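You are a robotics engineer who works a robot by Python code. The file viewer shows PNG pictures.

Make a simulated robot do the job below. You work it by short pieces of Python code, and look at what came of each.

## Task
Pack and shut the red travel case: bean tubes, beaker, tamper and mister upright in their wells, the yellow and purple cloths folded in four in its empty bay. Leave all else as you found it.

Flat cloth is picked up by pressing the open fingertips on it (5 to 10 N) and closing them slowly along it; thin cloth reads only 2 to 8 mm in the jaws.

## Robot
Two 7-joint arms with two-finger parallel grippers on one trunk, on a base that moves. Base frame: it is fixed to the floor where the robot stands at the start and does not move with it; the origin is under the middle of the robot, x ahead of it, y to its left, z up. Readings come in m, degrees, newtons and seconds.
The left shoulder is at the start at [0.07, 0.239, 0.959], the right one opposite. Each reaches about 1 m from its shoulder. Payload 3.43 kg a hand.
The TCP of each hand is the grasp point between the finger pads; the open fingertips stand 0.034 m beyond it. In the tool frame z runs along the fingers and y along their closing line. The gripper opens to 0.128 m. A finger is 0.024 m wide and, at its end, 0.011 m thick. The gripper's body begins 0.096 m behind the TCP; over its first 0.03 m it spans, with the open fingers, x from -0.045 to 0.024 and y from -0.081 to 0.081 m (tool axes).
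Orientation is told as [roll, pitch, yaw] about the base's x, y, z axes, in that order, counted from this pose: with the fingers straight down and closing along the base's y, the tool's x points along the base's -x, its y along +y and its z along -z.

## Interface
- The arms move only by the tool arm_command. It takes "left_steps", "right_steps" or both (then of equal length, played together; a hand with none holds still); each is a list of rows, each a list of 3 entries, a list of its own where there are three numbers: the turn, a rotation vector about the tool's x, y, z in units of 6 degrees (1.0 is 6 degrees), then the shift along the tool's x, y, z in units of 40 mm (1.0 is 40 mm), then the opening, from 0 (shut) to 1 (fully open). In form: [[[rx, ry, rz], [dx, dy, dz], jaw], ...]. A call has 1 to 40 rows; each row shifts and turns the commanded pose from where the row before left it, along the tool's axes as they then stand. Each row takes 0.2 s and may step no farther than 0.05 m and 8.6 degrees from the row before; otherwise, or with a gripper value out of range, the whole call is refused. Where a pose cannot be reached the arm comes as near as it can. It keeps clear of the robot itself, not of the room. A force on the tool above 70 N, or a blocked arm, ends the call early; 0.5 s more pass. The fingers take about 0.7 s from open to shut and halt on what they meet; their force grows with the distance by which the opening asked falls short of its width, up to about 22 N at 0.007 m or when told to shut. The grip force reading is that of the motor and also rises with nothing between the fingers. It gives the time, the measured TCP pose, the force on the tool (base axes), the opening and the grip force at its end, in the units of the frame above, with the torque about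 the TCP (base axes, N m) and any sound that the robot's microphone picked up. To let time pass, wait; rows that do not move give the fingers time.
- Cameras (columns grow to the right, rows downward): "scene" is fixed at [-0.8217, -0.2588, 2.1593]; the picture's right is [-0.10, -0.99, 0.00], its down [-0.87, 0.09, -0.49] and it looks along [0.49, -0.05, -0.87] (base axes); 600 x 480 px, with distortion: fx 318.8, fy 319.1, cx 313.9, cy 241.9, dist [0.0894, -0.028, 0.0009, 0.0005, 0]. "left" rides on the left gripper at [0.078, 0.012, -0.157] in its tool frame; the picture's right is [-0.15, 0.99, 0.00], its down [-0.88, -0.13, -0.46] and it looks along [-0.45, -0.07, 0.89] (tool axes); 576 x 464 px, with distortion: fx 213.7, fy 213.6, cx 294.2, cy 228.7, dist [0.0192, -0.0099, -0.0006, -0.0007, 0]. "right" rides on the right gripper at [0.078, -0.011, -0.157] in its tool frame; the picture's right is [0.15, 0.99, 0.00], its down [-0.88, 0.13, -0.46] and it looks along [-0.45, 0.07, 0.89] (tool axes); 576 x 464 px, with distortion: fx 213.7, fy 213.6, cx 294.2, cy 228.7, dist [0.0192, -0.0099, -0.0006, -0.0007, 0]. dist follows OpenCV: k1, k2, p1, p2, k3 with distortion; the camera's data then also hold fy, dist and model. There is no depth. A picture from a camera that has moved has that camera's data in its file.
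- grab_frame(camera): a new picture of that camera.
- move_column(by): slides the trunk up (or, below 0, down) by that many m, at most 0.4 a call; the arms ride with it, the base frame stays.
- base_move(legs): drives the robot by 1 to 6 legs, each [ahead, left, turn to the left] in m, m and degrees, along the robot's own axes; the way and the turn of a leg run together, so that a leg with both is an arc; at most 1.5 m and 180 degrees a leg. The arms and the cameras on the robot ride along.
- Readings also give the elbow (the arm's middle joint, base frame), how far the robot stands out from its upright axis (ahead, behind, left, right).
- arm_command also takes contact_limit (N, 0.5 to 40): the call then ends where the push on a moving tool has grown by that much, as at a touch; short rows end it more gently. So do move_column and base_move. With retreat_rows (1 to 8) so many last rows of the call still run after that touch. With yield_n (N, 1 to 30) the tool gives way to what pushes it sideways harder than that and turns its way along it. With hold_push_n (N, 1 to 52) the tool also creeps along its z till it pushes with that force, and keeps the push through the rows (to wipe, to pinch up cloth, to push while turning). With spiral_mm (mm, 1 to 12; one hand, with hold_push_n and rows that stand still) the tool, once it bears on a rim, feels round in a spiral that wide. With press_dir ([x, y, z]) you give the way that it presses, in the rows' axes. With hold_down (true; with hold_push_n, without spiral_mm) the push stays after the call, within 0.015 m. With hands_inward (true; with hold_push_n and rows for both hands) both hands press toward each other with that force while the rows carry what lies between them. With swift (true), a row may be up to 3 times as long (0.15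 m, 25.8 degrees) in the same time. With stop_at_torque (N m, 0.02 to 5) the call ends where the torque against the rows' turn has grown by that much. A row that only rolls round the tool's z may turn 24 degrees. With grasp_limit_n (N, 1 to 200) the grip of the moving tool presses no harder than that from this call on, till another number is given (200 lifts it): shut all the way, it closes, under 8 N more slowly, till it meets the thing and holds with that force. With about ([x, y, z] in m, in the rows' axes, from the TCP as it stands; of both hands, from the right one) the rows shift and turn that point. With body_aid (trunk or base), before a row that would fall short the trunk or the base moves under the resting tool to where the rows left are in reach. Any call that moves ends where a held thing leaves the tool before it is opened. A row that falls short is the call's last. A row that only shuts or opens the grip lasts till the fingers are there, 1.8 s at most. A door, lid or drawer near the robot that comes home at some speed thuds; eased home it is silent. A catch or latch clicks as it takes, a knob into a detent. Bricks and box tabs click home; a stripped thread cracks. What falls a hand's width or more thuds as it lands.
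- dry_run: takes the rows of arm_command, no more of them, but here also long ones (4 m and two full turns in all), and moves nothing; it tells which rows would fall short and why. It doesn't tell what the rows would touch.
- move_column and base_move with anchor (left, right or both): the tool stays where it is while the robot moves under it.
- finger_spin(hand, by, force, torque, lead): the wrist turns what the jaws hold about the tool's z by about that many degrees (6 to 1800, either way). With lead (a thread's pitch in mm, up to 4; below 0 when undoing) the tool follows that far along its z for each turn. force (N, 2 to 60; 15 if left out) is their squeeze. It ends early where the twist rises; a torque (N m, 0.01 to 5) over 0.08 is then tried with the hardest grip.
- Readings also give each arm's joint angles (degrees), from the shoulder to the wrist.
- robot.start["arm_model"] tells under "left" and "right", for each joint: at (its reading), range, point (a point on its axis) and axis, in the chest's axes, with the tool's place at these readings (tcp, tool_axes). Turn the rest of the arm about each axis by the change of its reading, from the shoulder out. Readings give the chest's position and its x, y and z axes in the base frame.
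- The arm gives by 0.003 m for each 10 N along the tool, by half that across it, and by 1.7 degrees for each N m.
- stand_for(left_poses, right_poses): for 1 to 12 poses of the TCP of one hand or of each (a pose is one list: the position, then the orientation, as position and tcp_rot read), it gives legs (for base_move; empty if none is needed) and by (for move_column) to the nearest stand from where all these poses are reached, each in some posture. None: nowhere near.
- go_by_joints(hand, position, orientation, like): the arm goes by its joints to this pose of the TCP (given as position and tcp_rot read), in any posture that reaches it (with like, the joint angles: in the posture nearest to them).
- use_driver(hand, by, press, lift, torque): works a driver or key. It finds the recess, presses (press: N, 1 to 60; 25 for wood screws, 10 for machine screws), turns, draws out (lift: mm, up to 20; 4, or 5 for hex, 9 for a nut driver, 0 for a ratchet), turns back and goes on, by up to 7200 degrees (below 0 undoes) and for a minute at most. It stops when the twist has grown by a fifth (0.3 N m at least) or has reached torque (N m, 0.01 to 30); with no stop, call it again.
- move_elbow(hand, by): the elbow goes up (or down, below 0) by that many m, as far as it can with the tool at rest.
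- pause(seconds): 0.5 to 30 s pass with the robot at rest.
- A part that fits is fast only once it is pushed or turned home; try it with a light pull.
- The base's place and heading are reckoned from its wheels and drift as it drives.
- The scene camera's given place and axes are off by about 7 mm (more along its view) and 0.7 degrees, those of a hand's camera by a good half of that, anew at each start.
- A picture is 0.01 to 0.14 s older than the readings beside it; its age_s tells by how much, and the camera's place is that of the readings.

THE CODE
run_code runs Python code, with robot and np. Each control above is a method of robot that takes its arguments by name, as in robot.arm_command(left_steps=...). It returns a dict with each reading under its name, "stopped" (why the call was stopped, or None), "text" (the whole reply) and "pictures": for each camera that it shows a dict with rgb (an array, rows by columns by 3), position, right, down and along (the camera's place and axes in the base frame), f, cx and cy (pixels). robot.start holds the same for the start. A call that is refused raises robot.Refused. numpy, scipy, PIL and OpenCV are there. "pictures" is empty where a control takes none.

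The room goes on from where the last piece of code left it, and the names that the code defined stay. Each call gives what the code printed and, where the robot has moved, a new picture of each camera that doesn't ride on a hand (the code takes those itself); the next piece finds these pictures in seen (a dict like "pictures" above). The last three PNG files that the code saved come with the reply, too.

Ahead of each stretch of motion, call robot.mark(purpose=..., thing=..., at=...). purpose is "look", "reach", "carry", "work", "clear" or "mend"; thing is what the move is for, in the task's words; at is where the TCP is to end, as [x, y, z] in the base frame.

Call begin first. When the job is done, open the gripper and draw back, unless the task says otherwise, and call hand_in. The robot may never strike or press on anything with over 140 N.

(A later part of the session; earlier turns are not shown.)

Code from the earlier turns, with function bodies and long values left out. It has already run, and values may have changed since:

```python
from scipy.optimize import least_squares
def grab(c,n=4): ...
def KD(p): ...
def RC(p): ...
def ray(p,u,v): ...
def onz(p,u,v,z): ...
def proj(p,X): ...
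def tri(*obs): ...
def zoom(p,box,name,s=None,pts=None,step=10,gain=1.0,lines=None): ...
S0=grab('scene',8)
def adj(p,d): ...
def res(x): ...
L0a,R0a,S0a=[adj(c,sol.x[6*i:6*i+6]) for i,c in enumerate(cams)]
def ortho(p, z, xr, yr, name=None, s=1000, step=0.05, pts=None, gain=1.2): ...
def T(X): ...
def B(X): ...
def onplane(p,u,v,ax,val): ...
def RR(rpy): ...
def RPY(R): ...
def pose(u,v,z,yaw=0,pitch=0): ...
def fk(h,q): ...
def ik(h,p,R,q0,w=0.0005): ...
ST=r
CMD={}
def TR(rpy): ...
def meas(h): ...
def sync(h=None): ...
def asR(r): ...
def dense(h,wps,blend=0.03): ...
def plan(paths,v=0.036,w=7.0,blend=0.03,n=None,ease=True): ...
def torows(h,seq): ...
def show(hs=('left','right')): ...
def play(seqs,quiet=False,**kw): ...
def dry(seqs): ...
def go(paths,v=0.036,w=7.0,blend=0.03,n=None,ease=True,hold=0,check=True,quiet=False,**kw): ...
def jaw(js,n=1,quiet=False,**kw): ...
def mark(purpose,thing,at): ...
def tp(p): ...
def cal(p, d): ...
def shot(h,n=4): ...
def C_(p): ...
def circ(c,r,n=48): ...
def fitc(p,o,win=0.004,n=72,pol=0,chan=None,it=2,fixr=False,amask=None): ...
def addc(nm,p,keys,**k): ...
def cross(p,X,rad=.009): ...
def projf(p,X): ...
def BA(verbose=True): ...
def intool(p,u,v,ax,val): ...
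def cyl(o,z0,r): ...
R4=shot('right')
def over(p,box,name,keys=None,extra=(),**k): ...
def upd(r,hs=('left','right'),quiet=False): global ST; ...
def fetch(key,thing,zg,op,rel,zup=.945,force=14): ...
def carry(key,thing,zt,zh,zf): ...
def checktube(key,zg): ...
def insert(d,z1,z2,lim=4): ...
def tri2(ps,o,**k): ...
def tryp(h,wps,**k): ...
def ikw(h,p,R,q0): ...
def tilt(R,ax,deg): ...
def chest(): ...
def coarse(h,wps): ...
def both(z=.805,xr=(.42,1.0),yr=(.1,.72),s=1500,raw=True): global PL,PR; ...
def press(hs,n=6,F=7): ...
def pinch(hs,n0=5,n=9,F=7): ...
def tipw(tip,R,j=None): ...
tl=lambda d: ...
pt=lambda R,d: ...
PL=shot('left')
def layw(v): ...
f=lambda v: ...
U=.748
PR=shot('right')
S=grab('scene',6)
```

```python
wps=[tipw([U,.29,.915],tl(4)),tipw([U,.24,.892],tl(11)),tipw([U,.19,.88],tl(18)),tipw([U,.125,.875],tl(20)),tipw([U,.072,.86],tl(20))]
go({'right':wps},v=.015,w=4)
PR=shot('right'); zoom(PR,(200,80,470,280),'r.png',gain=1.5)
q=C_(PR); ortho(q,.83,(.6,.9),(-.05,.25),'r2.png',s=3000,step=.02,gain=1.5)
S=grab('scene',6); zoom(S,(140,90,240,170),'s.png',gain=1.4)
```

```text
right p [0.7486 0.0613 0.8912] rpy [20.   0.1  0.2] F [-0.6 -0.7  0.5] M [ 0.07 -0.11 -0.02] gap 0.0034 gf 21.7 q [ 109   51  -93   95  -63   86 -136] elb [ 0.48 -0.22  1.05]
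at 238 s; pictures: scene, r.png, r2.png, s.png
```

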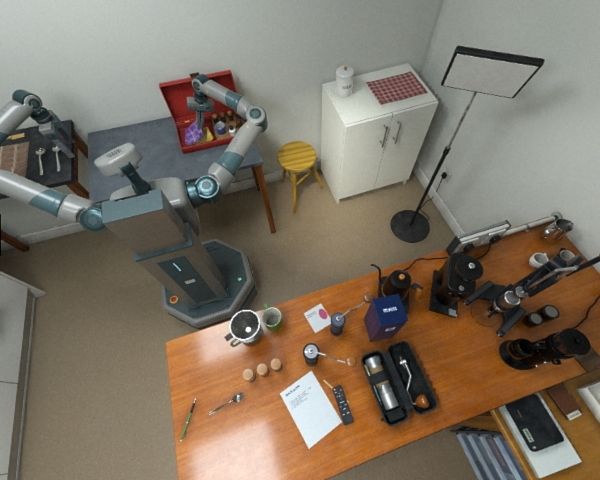

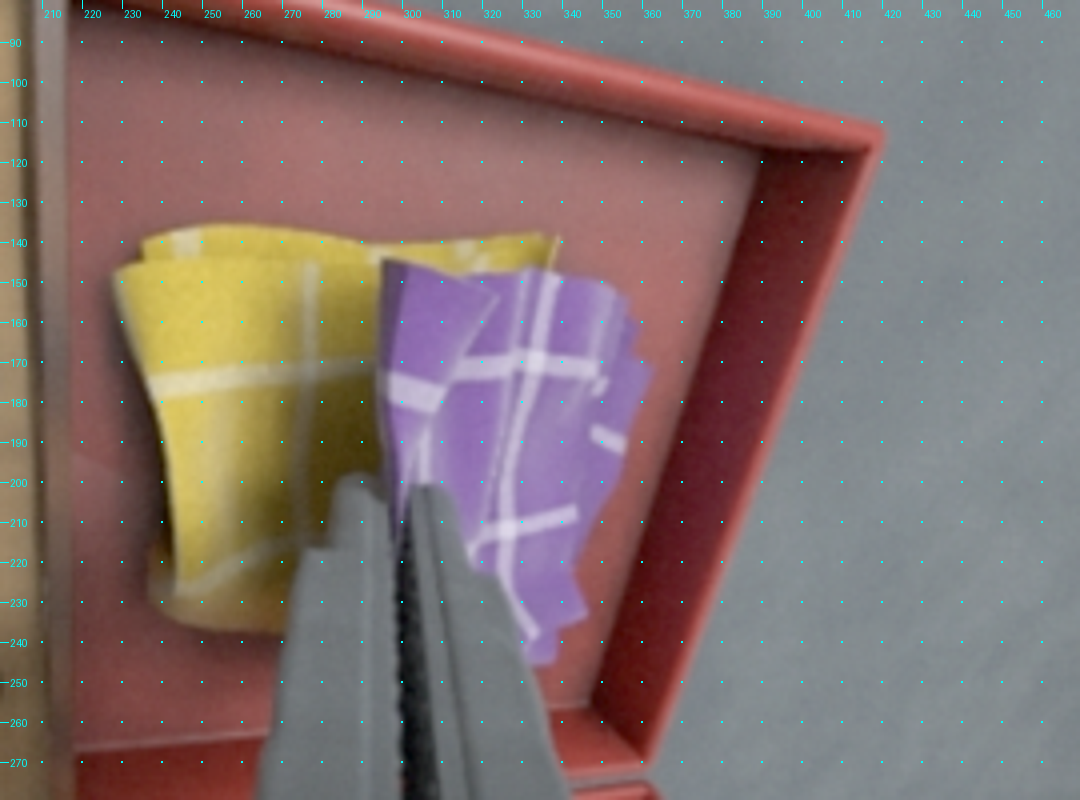

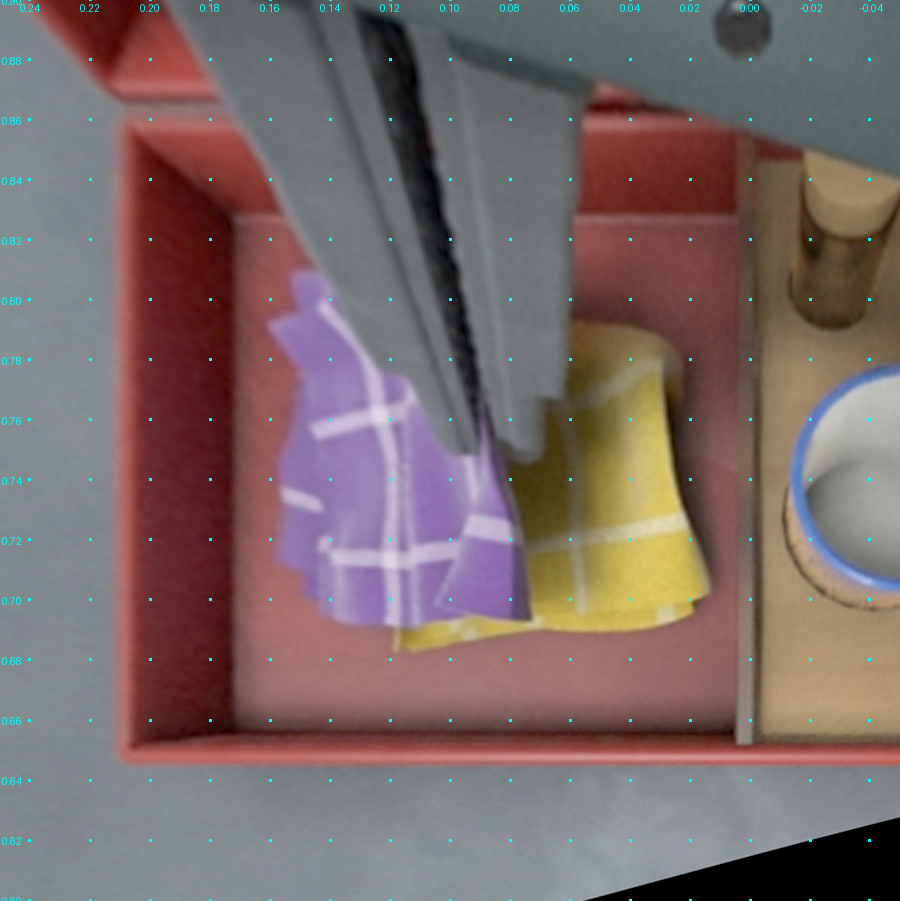

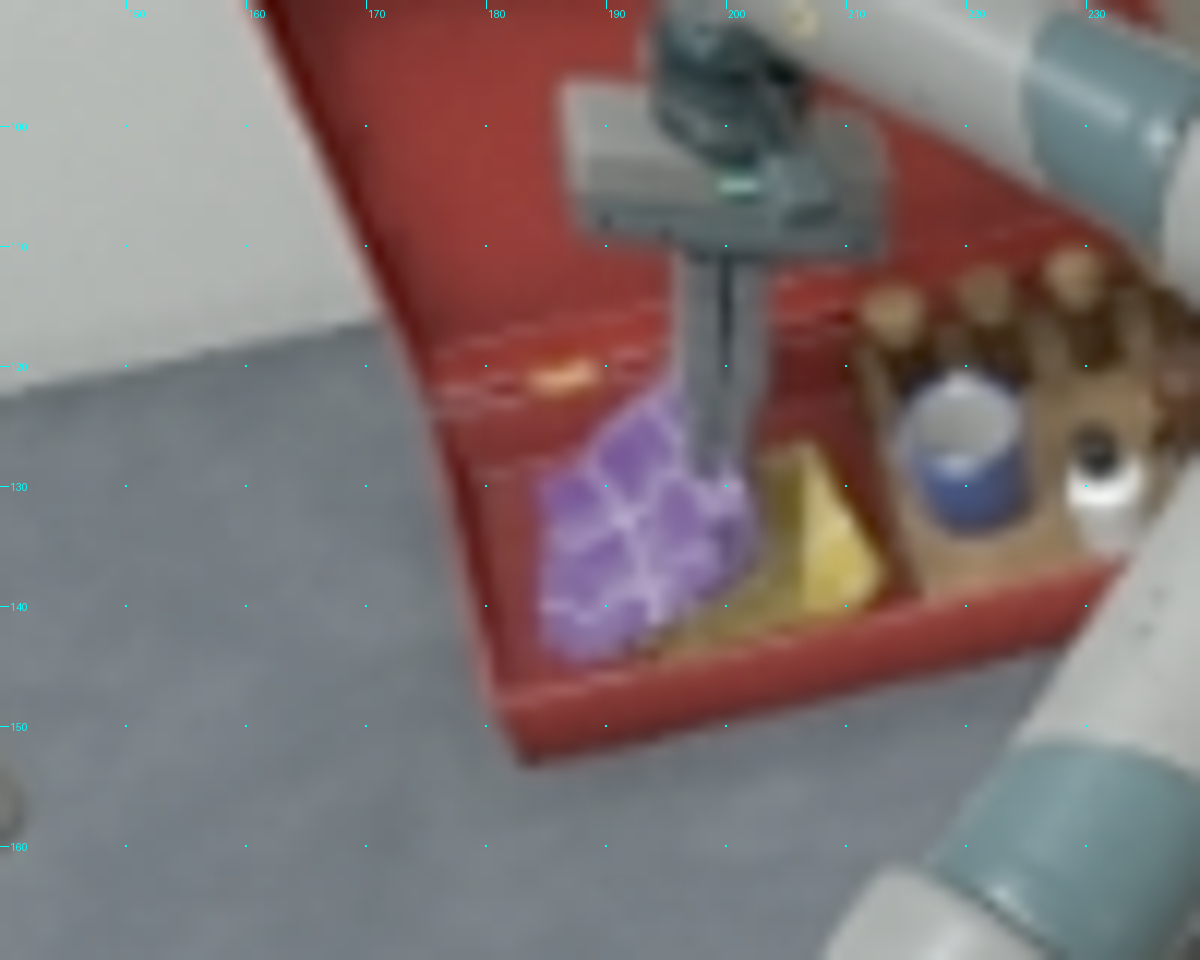

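```python
go({'right':[tipw([U,.064,.848],tl(22)),tipw([U,.060,.838],tl(23))]},v=.01,w=3)
PR=shot('right'); zoom(PR,(200,80,470,280),'r3.png',gain=1.5)
mark('clear','purple cloth',[U,.08,.98])
jaw({'right':.027},n=1,quiet=True)
go({'right':[tipw([U,.052,.858],tl(20),.027),tipw([U,.048,.895],tl(10),.03),([.755,.06,.99],tl(0),.06)]},v=.022,blend=.015)
PR=shot('right',8); zoom(PR,(200,90,430,270),'r.png',gain=1.5); Rp=PR
q=C_(PR); ortho(q,.82,(.6,.9),(-.05,.25),'r2.png',s=3000,step=.02,gain=1.5)
```

```text
right p [0.7488 0.0474 0.8688] rpy [22.9 -0.3  0.3] F [ 0.3 -1.1  0.4] M [0.14 0.05 0.04] gap 0.0034 gf 21.8 q [ 107   54  -94   95  -62   83 -139] elb [ 0.47 -0.24  1.03]
  right p [0.7551 0.0612 0.9894] rpy [-0.1 -0.1  0.3] F [-0.4 -0.5 -0.7] M [ 0.09 -0.08  0.01] gap 0.0605 gf 0.0 q [ 121   39  -97   86  -67  104 -132] elb [ 0.51 -0.16  1.13]
at 242 s; pictures: scene, r3.png, r.png, r2.png
```

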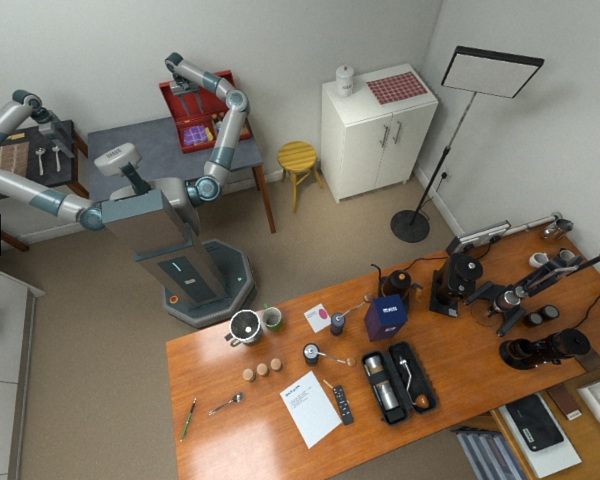

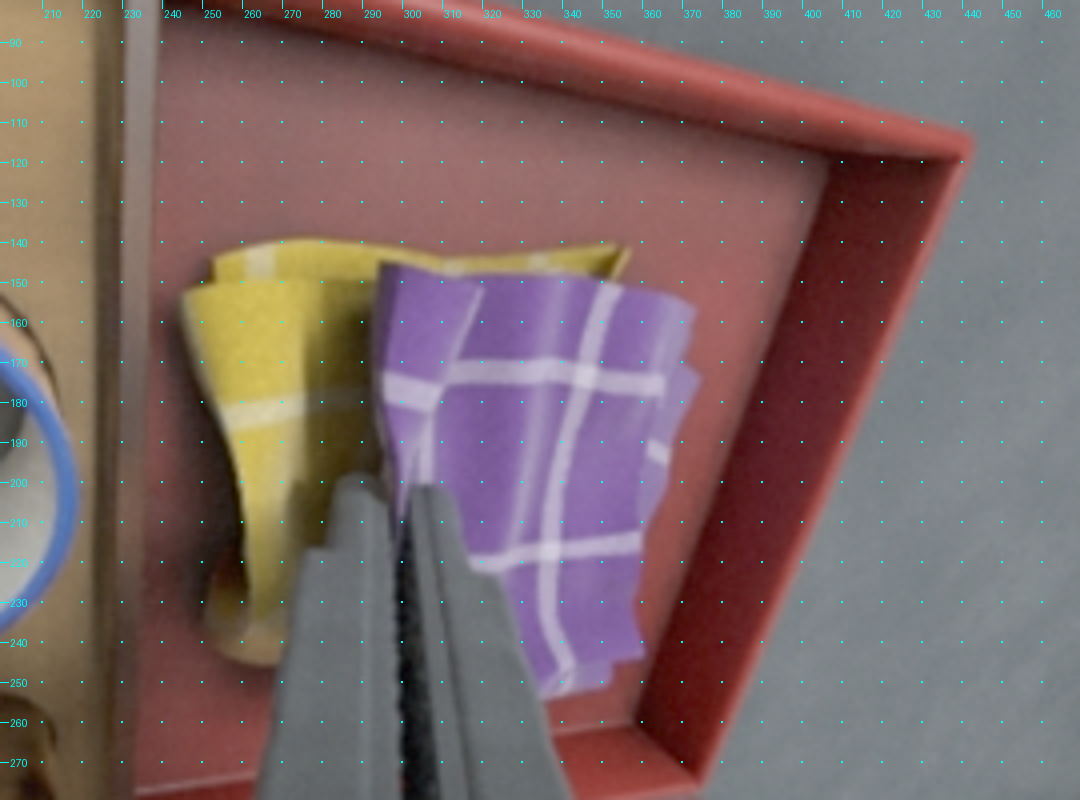

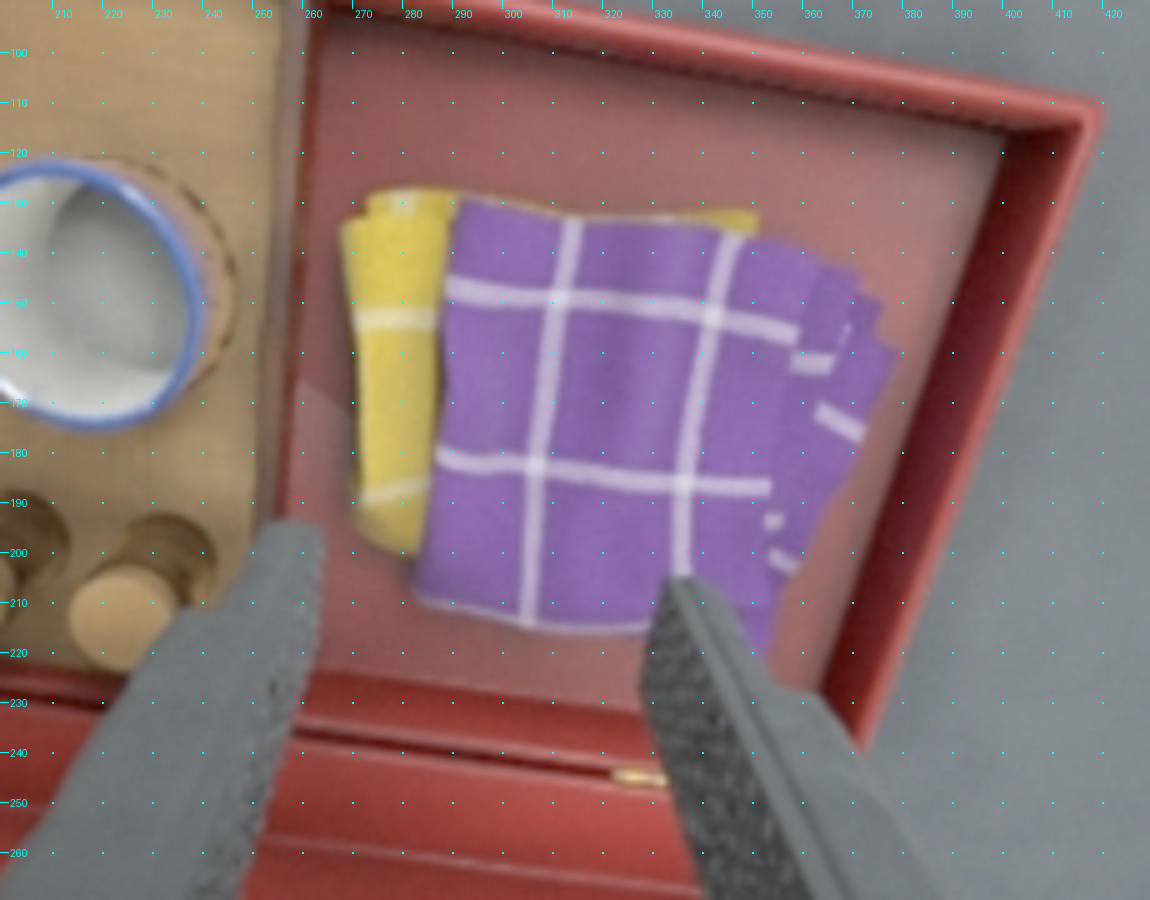

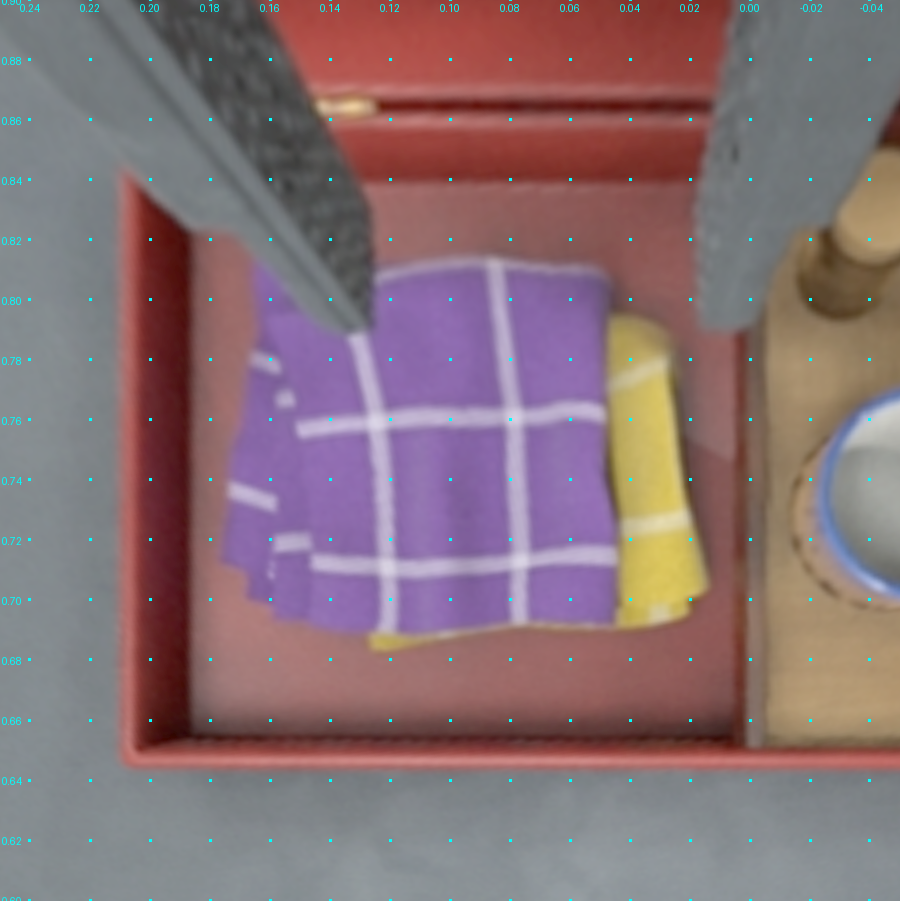

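```python
zoom(L1t,(0,240,130,390),'l.png',gain=1.7)
zoom(S0,(180,64,210,86),'s.png',gain=1.7,step=5)
Sa=tp(S0a)
def lidpts(ang,L=.205,D=.045,hu=.854,hz=.843):
    a=np.array([-np.cos(np.radians(ang)),0,np.sin(np.radians(ang))]); n=np.array([a[2],0,-a[0]])
    return lambda s,d,v:np.array([hu,v,hz])+s*a+d*n
f=lidpts(108)
pp=[f(s,d,v) for s in (0,.205) for d in (0,.045) for v in (.197,-.191)]
zoom(S0,(150,60,250,130),'s2.png',gain=1.4,pts=proj(Sa,pp))
zoom(L1t,(0,240,130,390),'l.png',gain=1.7,pts=proj(C_(L1t),pp))
```

```text
at 242 s; pictures: s.png, s2.png, l.png
```

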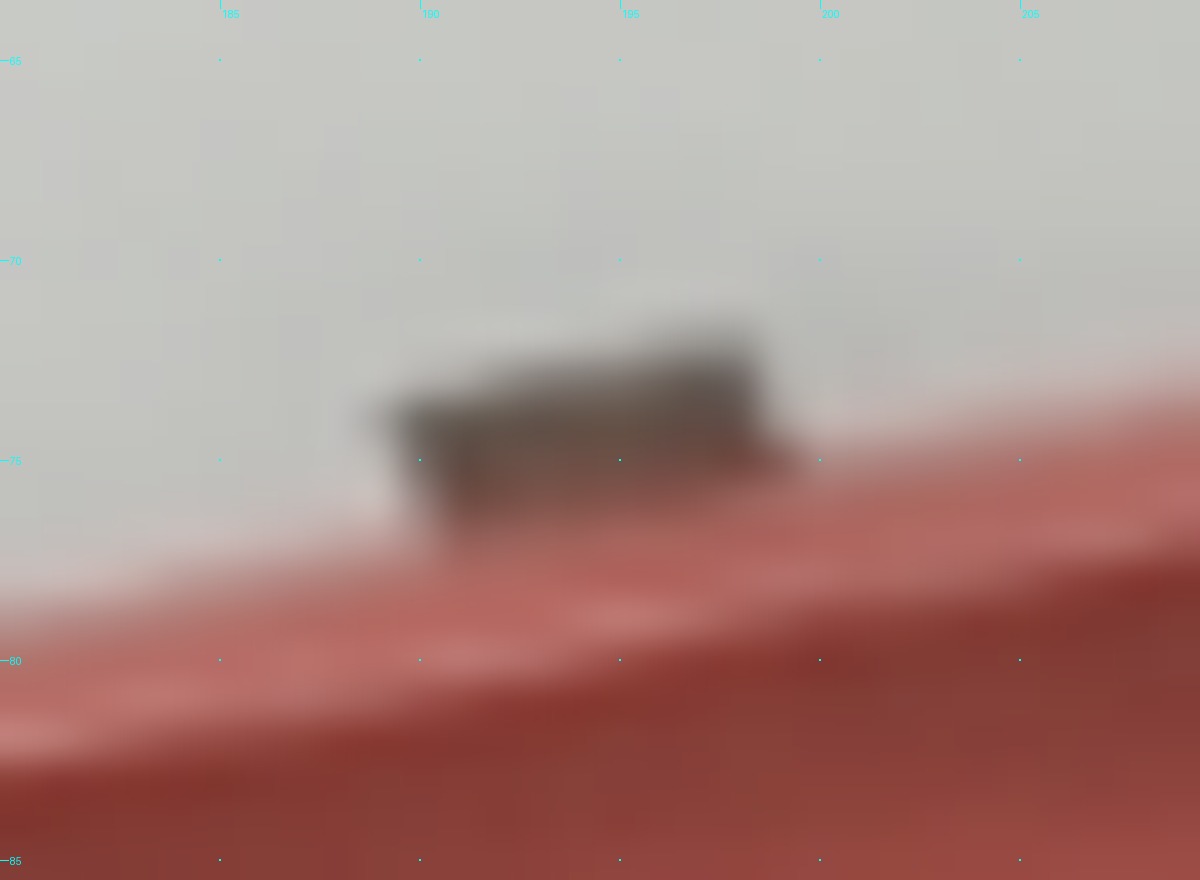

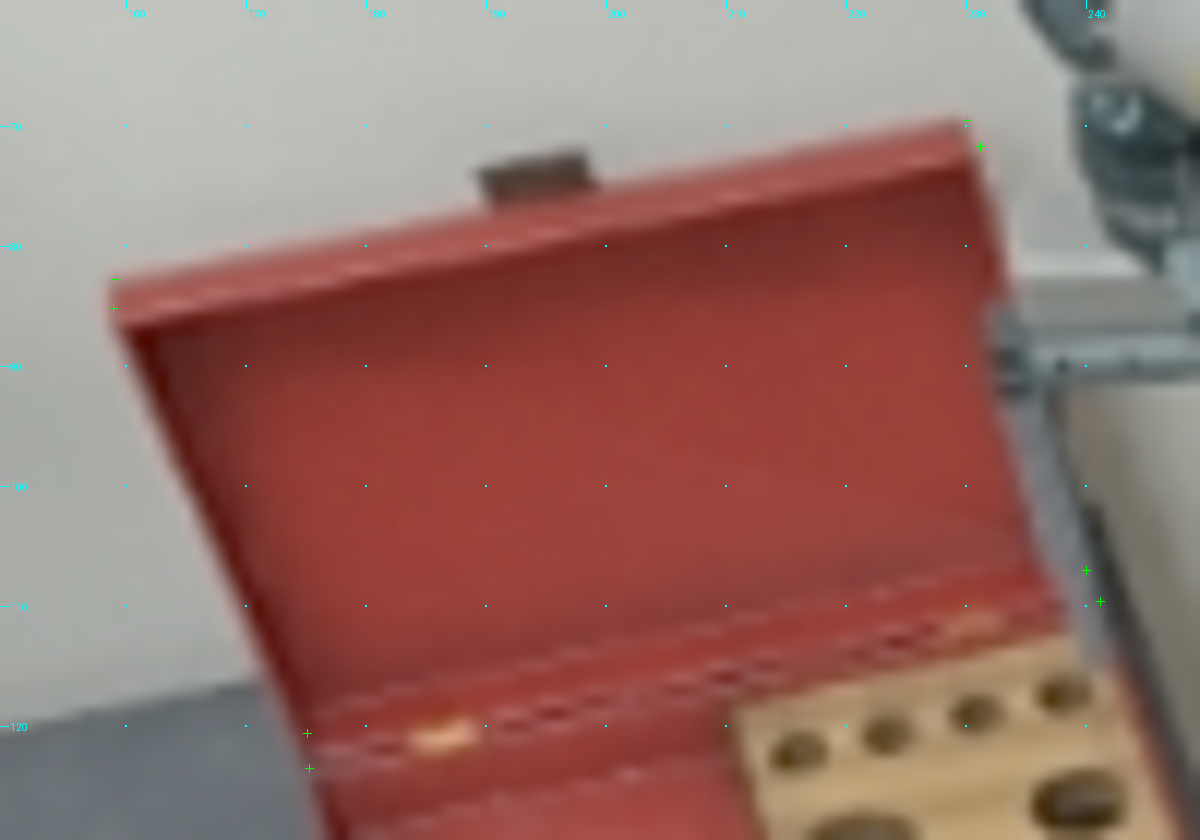

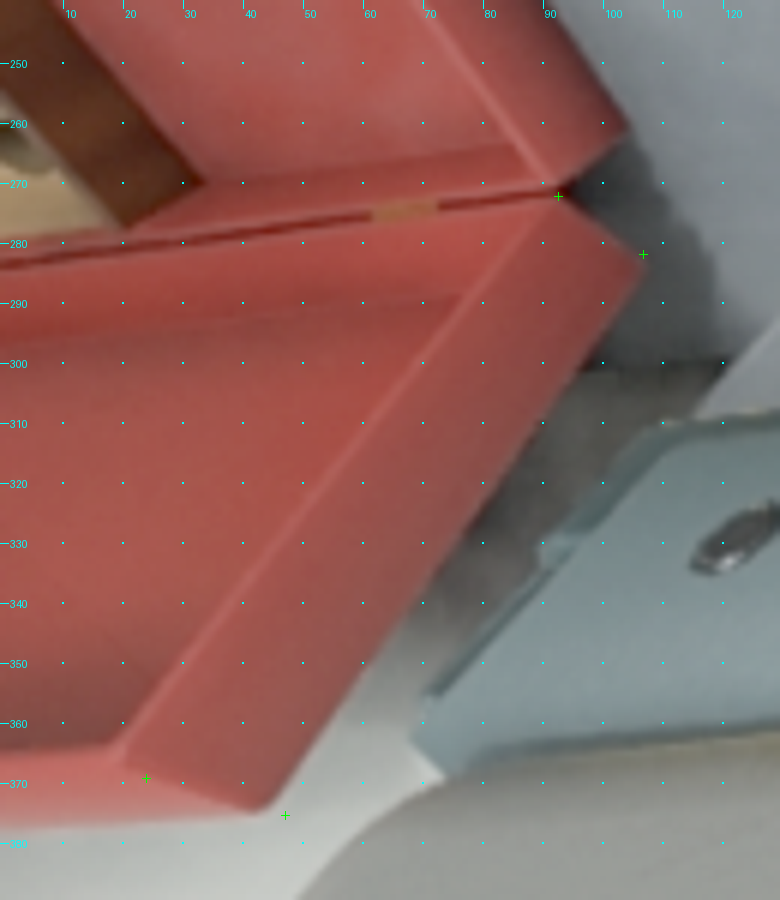

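```python
pR=lambda d:TR([0,-d,0])
print(pR(30)[:,2])
mark('reach','red travel case lid',[.935,.003,1.07])
go({'right':[([.79,.03,1.095],pR(15),.075),([.85,.003,1.135],pR(28),.085)]},v=.034)
Rl1=shot('right',6); zoom(Rl1,(200,130,400,300),'r.png',gain=1.5)
go({'right':[([.895,.003,1.125],pR(28),.085)]},v=.025)
Rl2=shot('right',6); zoom(Rl2,(220,150,380,280),'r2.png',gain=1.5)
```

```text
[ 0.5    0.    -0.866]
  right p [0.8503 0.0037 1.1348] rpy [  0.1 -28.    0.3] F [-0.4  0.5 -1.8] M [-0.08 -0.19 -0.09] gap 0.0833 gf 0.1 q [ 128   39  -93   72  -84   95 -147] elb [ 0.49 -0.15  1.17]
  right p [0.8954 0.0034 1.124 ] rpy [  0.1 -28.    0.3] F [-0.8  0.3 -1.4] M [-0.03 -0.23 -0.02] gap 0.0833 gf 0.2 q [ 126   34  -95   62  -84   92 -153] elb [ 0.51 -0.13  1.17]
at 245 s; pictures: scene, r.png, r2.png
```

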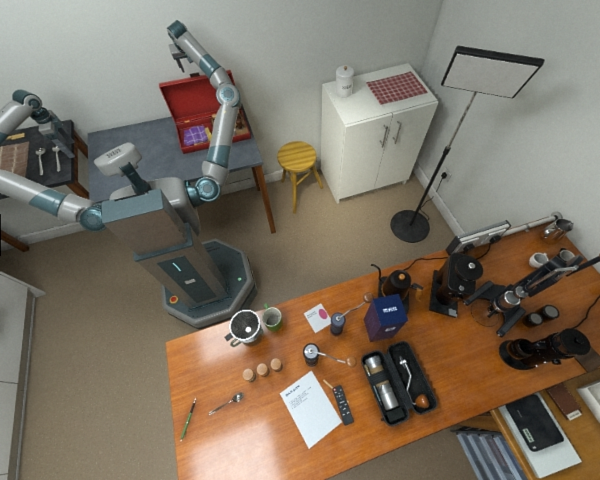

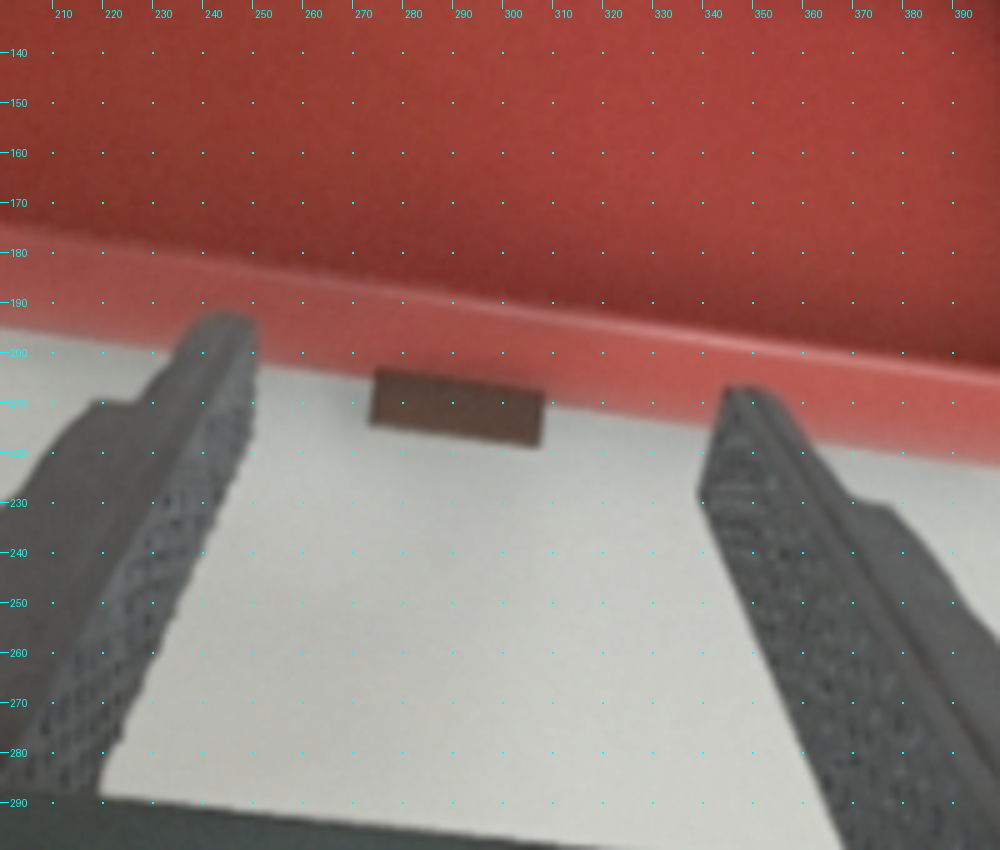

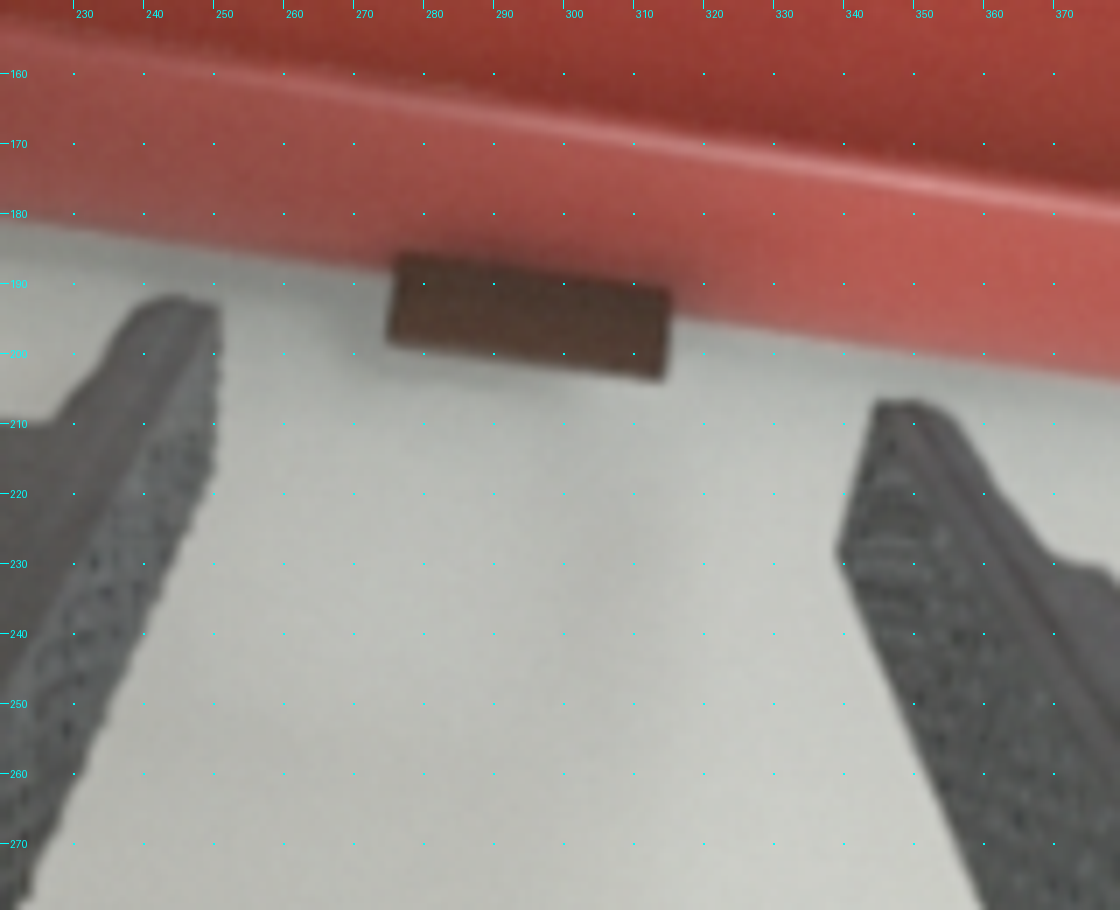

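```python
a,b=C_(Rl1),C_(Rl2)
for n,p1,p2 in [('baseR',(274.6,202.7),(276,185.2)),('baseL',(308.6,207.2),(315.6,190.6)),('tipR',(273.2,214.6),(274.5,198.5)),('tipL',(307.5,219.2),(314.5,204))]:
    print(n,*tri((a,*p1),(b,*p2)))
print('tipL+S',*tri((a,307.5,219.2),(b,314.5,204),(Sa,189.2,73.7)))
print('hinge2',*tri((C_(R4),415.5,247),(C_(R1t),288,248.5),(C_(L1t),67,274.5)))
print('hinge1',*tri((C_(R4),212,220),(C_(R0t),342.5,300.3)))
print('FL top',*tri((C_(R1t),331.5,166.5),(C_(R4),565,67.5),(C_(Rp),420,110)))
def res(x):
    ang,L,D,d0,d1,P,v0,v1=x; f=lidpts(ang,hu=HU,hz=HZ); r=[]
    for q,obs in [(a,[(274.6,202.7),(308.6,207.2),(273.2,214.6),(307.5,219.2)]),(b,[(276,185.2),(315.6,190.6),(274.5,198.5),(314.5,204)])]:
        r+=list((projf(q,np.array([f(L,d0,v0),f(L,d0,v1),f(L+P,d1,v0),f(L+P,d1,v1)]))-obs).ravel())
    r+=list((projf(C_(L1t),np.array([f(L,D,.197),f(L,0,.197),f(0,D,.197)]))-[(43.5,375),(19,366),(107.5,283)]).ravel()*.4)
    for q,uv,s,d in [(b,(340,196.5),L,D),(b,(250,184.5),L,D),(a,(330,212.3),L,D),(b,(340,174.5),L,0),(b,(260,162.5),L,0),(a,(340,196.8),L,0)]:
        ln=projf(q,np.array([f(s,d,v) for v in np.linspace(-.12,.12,200)])); r.append(np.interp(uv[0],ln[:,0],ln[:,1])-uv[1])
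    r.append((d1-D)/.002)
    return np.array(r)
HU,HZ=.8535,.8425
s=least_squares(res,[105,.205,.05,.043,.05,.02,-.02,.025],x_scale=[1]+[.001]*7); print(s.x,np.std(s.fun)); LID=s.x
```

```text
baseR [ 0.9478 -0.0217  1.0257] [0.0, 0.0]
baseL [0.9459 0.0282 1.0267] [0.0001, 0.0001]
tipR [ 0.9508 -0.0211  1.0454] [0.0, 0.0]
tipL [0.9489 0.0277 1.0466] [0.0001, 0.0001]
tipL+S [0.9441 0.0276 1.0515] [0.0012, 0.0009, 0.0021]
hinge2 [0.8495 0.1334 0.8448] [0.0008, 0.0008, 0.0004]
hinge1 [ 0.8484 -0.1255  0.8471] [0.0002, 0.0002]
FL top [0.6463 0.1967 0.8408] [0.0019, 0.0012, 0.0007]
[105.0839   0.2026   0.0471   0.0407   0.0468   0.0158  -0.0214   0.0285] 0.3369668491079723
at 245 s; pictures: none, as the robot has not moved
```

```python
HU,HZ=.850,.8435
s=least_squares(res,LID,x_scale=[1]+[.001]*7); LID=s.x; print(LID,np.std(s.fun))
ang0,Ll,Dl,d0,d1,Pt,v0,v1=LID; VC=(v0+v1)/2
GS,GD=Ll+Pt-.005,(d0+d1)/2
def phi(ang): return 45+(19-45)*ang/ang0
def lidpose(ang,j=None,ds=0,dd=0,back=0):
    G=lidpts(ang,hu=HU,hz=HZ)(GS+ds,GD+dd,VC); R=pR(phi(ang)); return tipw(G+(.0045-back)*R[:,2],R,j)
print(lidpose(ang0)[0],lidpose(0)[0])
w=[lidpose(ang0,.07,back=.03),lidpose(ang0,.07)]+[lidpose(x) for x in np.linspace(ang0,-2,12)[1:]]
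print(dry({'right':coarse('right',w)}))
q=ST['right_joint angles']
for x in w[1::2]+[w[-1]]:
    q,e,an,el=ikw('right',x[0],x[1],q); print(x[0],q.round(),round(e,4),round(an,1),el.round(2))
```

```text
[105.9535   0.2029   0.0484   0.0417   0.048    0.0157  -0.0215   0.0286] 0.35844722887812414
[0.9422 0.0036 1.0645] [0.6155 0.0036 0.9092]
right hand would fall short: row 13 (row 13: joint 4 at its end (1 is at the shoulder); short by 0.04 m and 3.0 degrees; the last pose is in reach with the trunk moved by -0.1 m; with body_aid the robot looks for a place from which the rows are in reach)
[0.9422 0.0036 1.0645] [ 119.   24.  -96.   41.  -83.   95. -164.] 0.0 0.0 [ 0.56 -0.06  1.15]
[0.8692 0.0036 1.0866] [ 124.   37.  -94.   70.  -83.   94. -148.] 0.0 0.0 [ 0.51 -0.15  1.15]
[0.7925 0.0036 1.0834] [ 127.   48.  -93.   92.  -84.   93. -136.] 0.0 0.0 [ 0.46 -0.21  1.14]
[0.7211 0.0036 1.0551] [ 129.   57.  -92.  112.  -86.   91. -125.] 0.0 0.0 [ 0.41 -0.25  1.12]
[0.6628 0.0036 1.0049] [ 128.   65.  -91.  129.  -91.   89. -116.] 0.0 0.0 [ 0.37 -0.29  1.09]
[0.6243 0.0036 0.9385] [ 134.   71. -104.  141.  -96.   81. -110.] 0.003 4.0 [ 0.34 -0.3   1.07]
[0.6139 0.0036 0.9016] [ 147.   70. -126.  141.  -95.   71. -112.] 0.0084 11.3 [ 0.31 -0.31  1.09]
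at 245 s; pictures: scene
```

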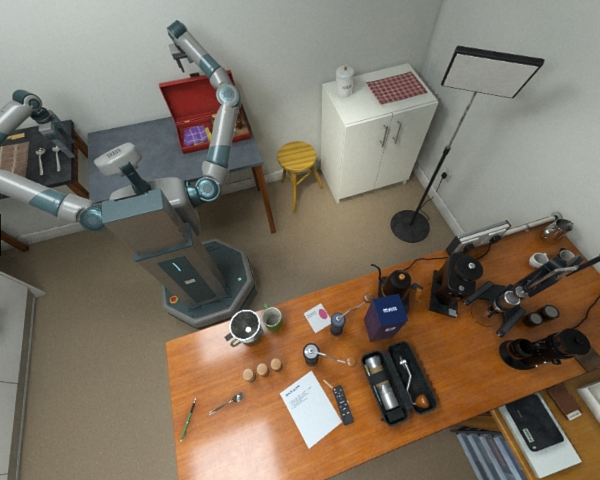

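```python
for PE in [42,40,38,36]:
    def phi(ang): return PE+(19-PE)*ang/ang0
    w=[lidpose(ang0,.07,back=.03),lidpose(ang0,.07)]+[lidpose(x) for x in np.linspace(ang0,-3,22)[1:]]
    t=dry({'right':coarse('right',w)}); print(PE,t[:80])
    if 'every row' in t: break
mark('reach','red travel case lid',lidpose(ang0)[0])
go({'right':[lidpose(ang0,.072,back=.03),lidpose(ang0,.068,back=.01)]},v=.02,blend=.01)
go({'right':[lidpose(ang0,.068)]},v=.005,n=2,contact_limit=3.5)
PR=shot('right',6); q=C_(PR); f=lidpts(ang0,hu=HU,hz=HZ)
zoom(PR,(240,160,360,260),'r.png',gain=1.6,pts=projf(q,np.array([f(Ll,d0,v0),f(Ll,d0,v1),f(Ll+Pt,d1,v0),f(Ll+Pt,d1,v1)])))
```

```text
42 right hand would fall short: row 22, 23 (row 22: joint 4 at its end (1 is at the
40 right hand would fall short: row 23 (row 23: joint 4 at its end (1 is at the sho
38 right hand would fall short: row 23 (row 23: joint 4 at its end (1 is at the sho
36 every row is in reach
  right p [0.9395 0.0052 1.0741] rpy [  0.  -19.2   0.2] F [ 0.1  0.3 -1.3] M [-0.06 -0.07  0.01] gap 0.0683 gf 0.1 q [ 120   25  -96   42  -82   96 -163] elb [ 0.56 -0.06  1.15]
STOP stopped in row 2 (right hand): the force on the tool changed by as much as was asked; the commanded pose now lies on the row's line, as far along as the tool got {}
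  right p [0.9429 0.0052 1.0661] rpy [  0.  -19.2   0.2] F [-0.6  0.1 -1.7] M [-0.02 -0.21  0.01] gap 0.0683 gf 0.1 q [ 119   25  -96   42  -83   95 -163] elb [ 0.56 -0.06  1.15]
at 249 s; pictures: scene, r.png
```

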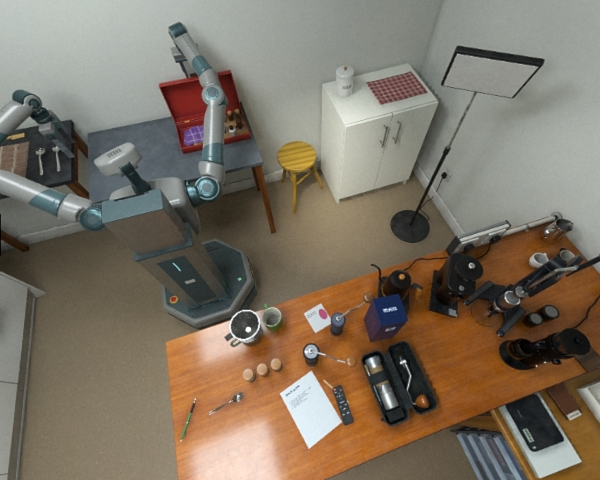

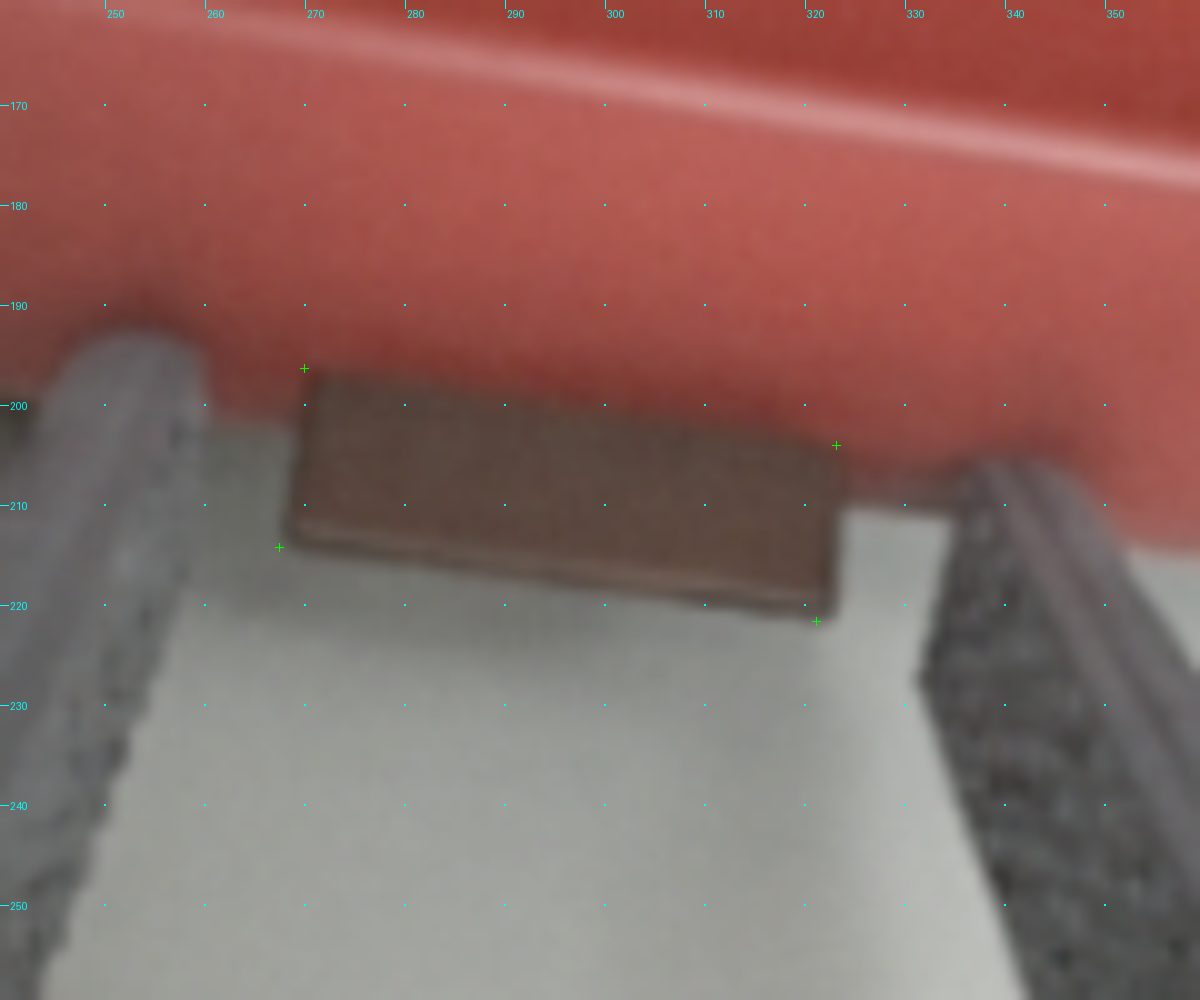

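```python
mark('work','red travel case lid',lidpose(0)[0])
jaw({'right':0},grasp_limit_n=200)
assert .044<ST['right_finger_gap']<.054
p0,Rg=CMD['right']; G0=lidpts(ang0,hu=HU,hz=HZ)(GS+.0005,GD,p0[1]); off=Rg.T@(p0-G0); print(off)
DR=0
def arcpose(ang):
    G=lidpts(ang,hu=HU,hz=HZ)(GS+.0005+DR,GD,p0[1]); R=pR(phi(ang)); return (G+R@off,R,0)
def arc(a0,a1,n,**k):
    t=np.linspace(0,1,n+1)[1:]; t=.6*t+.4*(3*t*t-2*t**3)
    r=play({'right':[arcpose(a0+(a1-a0)*x) for x in t]},**k)
    G=lidpts(a1,hu=HU,hz=HZ)(GS,GD,0)-[HU,0,HZ]; er=G/np.linalg.norm(G); et=np.array([er[2],0,-er[0]]); F=T(r['right_force'])
    print('ang',a1,'radial',round(F@er,1),'opening-wise',round(F@et,1)); return r
arc(ang0,82,7)
PR=shot('right'); zoom(PR,(240,160,360,260),'r.png',gain=1.6)
```

```text
right p [0.9423 0.0049 1.0663] rpy [ -0.1 -19.1   0.1] F [-2.8 -1.3 -1.3] M [ 0.07 -0.15  0.02] gap 0.0496 gf 21.7 q [ 119   25  -96   42  -83   95 -163] elb [ 0.56 -0.06  1.15]
[-0.001   0.     -0.0304]
  right p [0.854  0.005  1.0883] rpy [ -0.  -22.4   0. ] F [  0.1   0.2 -10.1] M [-0.09 -0.24  0.06] gap 0.05 gf 22.0 q [ 124   39  -94   72  -82   96 -146] elb [ 0.5  -0.15  1.16]
ang 82 radial -10.1 opening-wise 0.8
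at 251 s; pictures: scene, r.png
```

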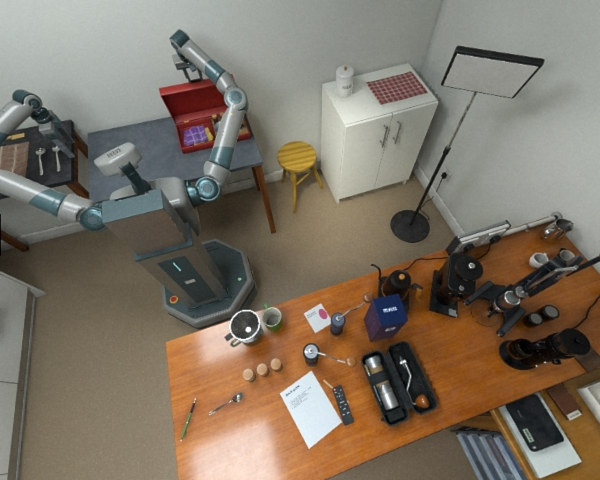

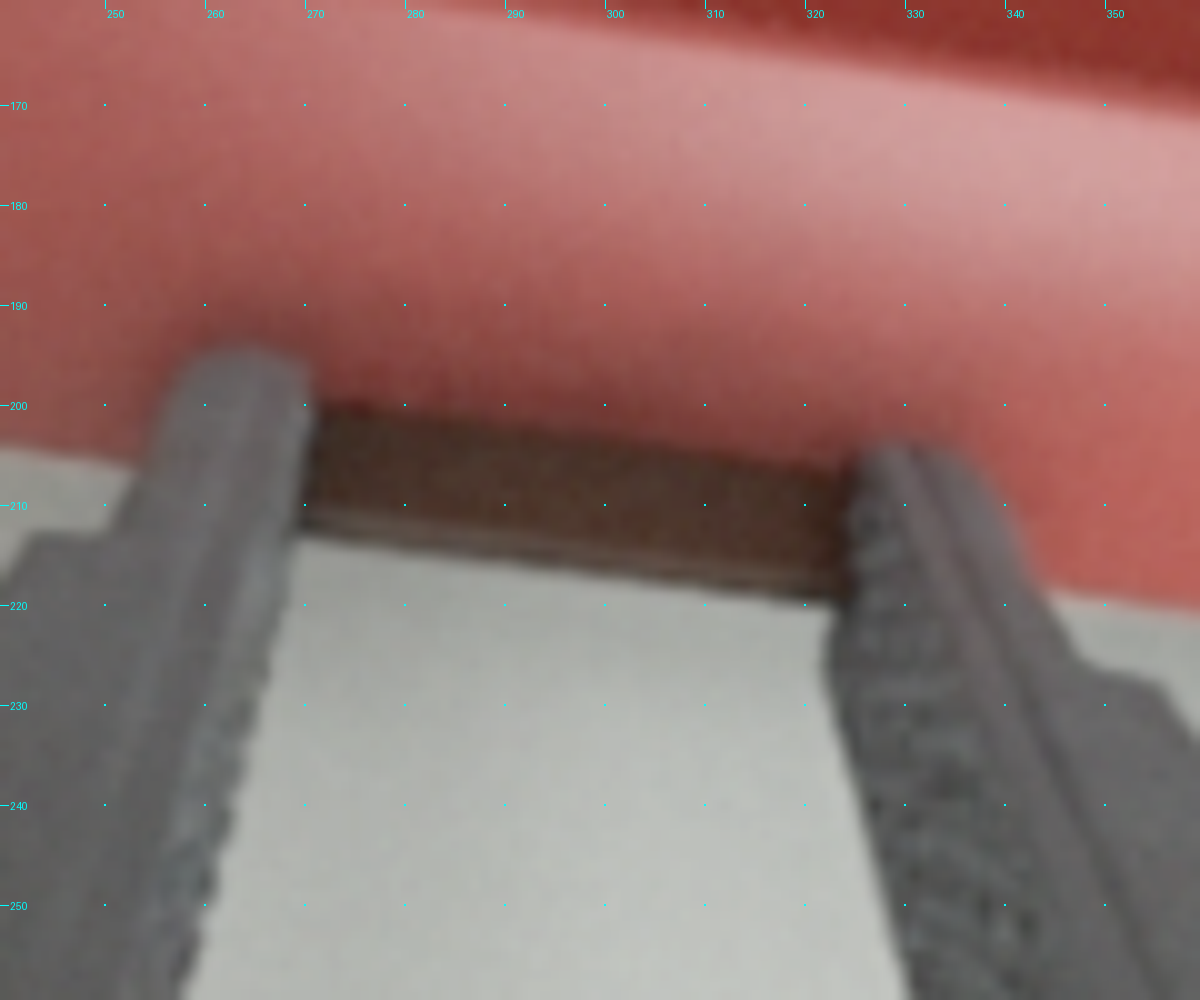

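```python
print(meas('right')[0]-arcpose(82)[0])
HU2,HZ2=.856,.8425
def setarc():
    global RAD,TH0
    d=G0-[HU2,G0[1],HZ2]; RAD=np.linalg.norm(d); TH0=np.degrees(np.arctan2(d[2],-d[0]))
setarc(); DR=-.0005
def arcpose(ang):
    t=np.radians(TH0+ang-ang0); G=np.array([HU2-(RAD+DR)*np.cos(t),G0[1],HZ2+(RAD+DR)*np.sin(t)]); R=pR(phi(ang)); return (G+R@off,R,0)
print(arcpose(82)[0]-CMD['right'][0],RAD,TH0)
arc(82,55,8)
print(meas('right')[0]-CMD['right'][0])
PR=shot('right'); zoom(PR,(240,160,360,260),'r.png',gain=1.6)
```

```text
[ 0.0002 -0.0003 -0.0019]
[ 0.0001  0.     -0.003 ] 0.21695285245515059 116.25930833370421
  right p [0.7514 0.005  1.0684] rpy [  0.1 -26.9  -0.1] F [ 0.   1.  -0.8] M [-0.23 -0.24 -0.07] gap 0.05 gf 22.0 q [ 128   51  -92  100  -82   95 -131] elb [ 0.44 -0.22  1.14]
ang 55 radial -0.7 opening-wise -0.3
[-0.0012 -0.0002  0.0017]
at 253 s; pictures: scene, r.png
```

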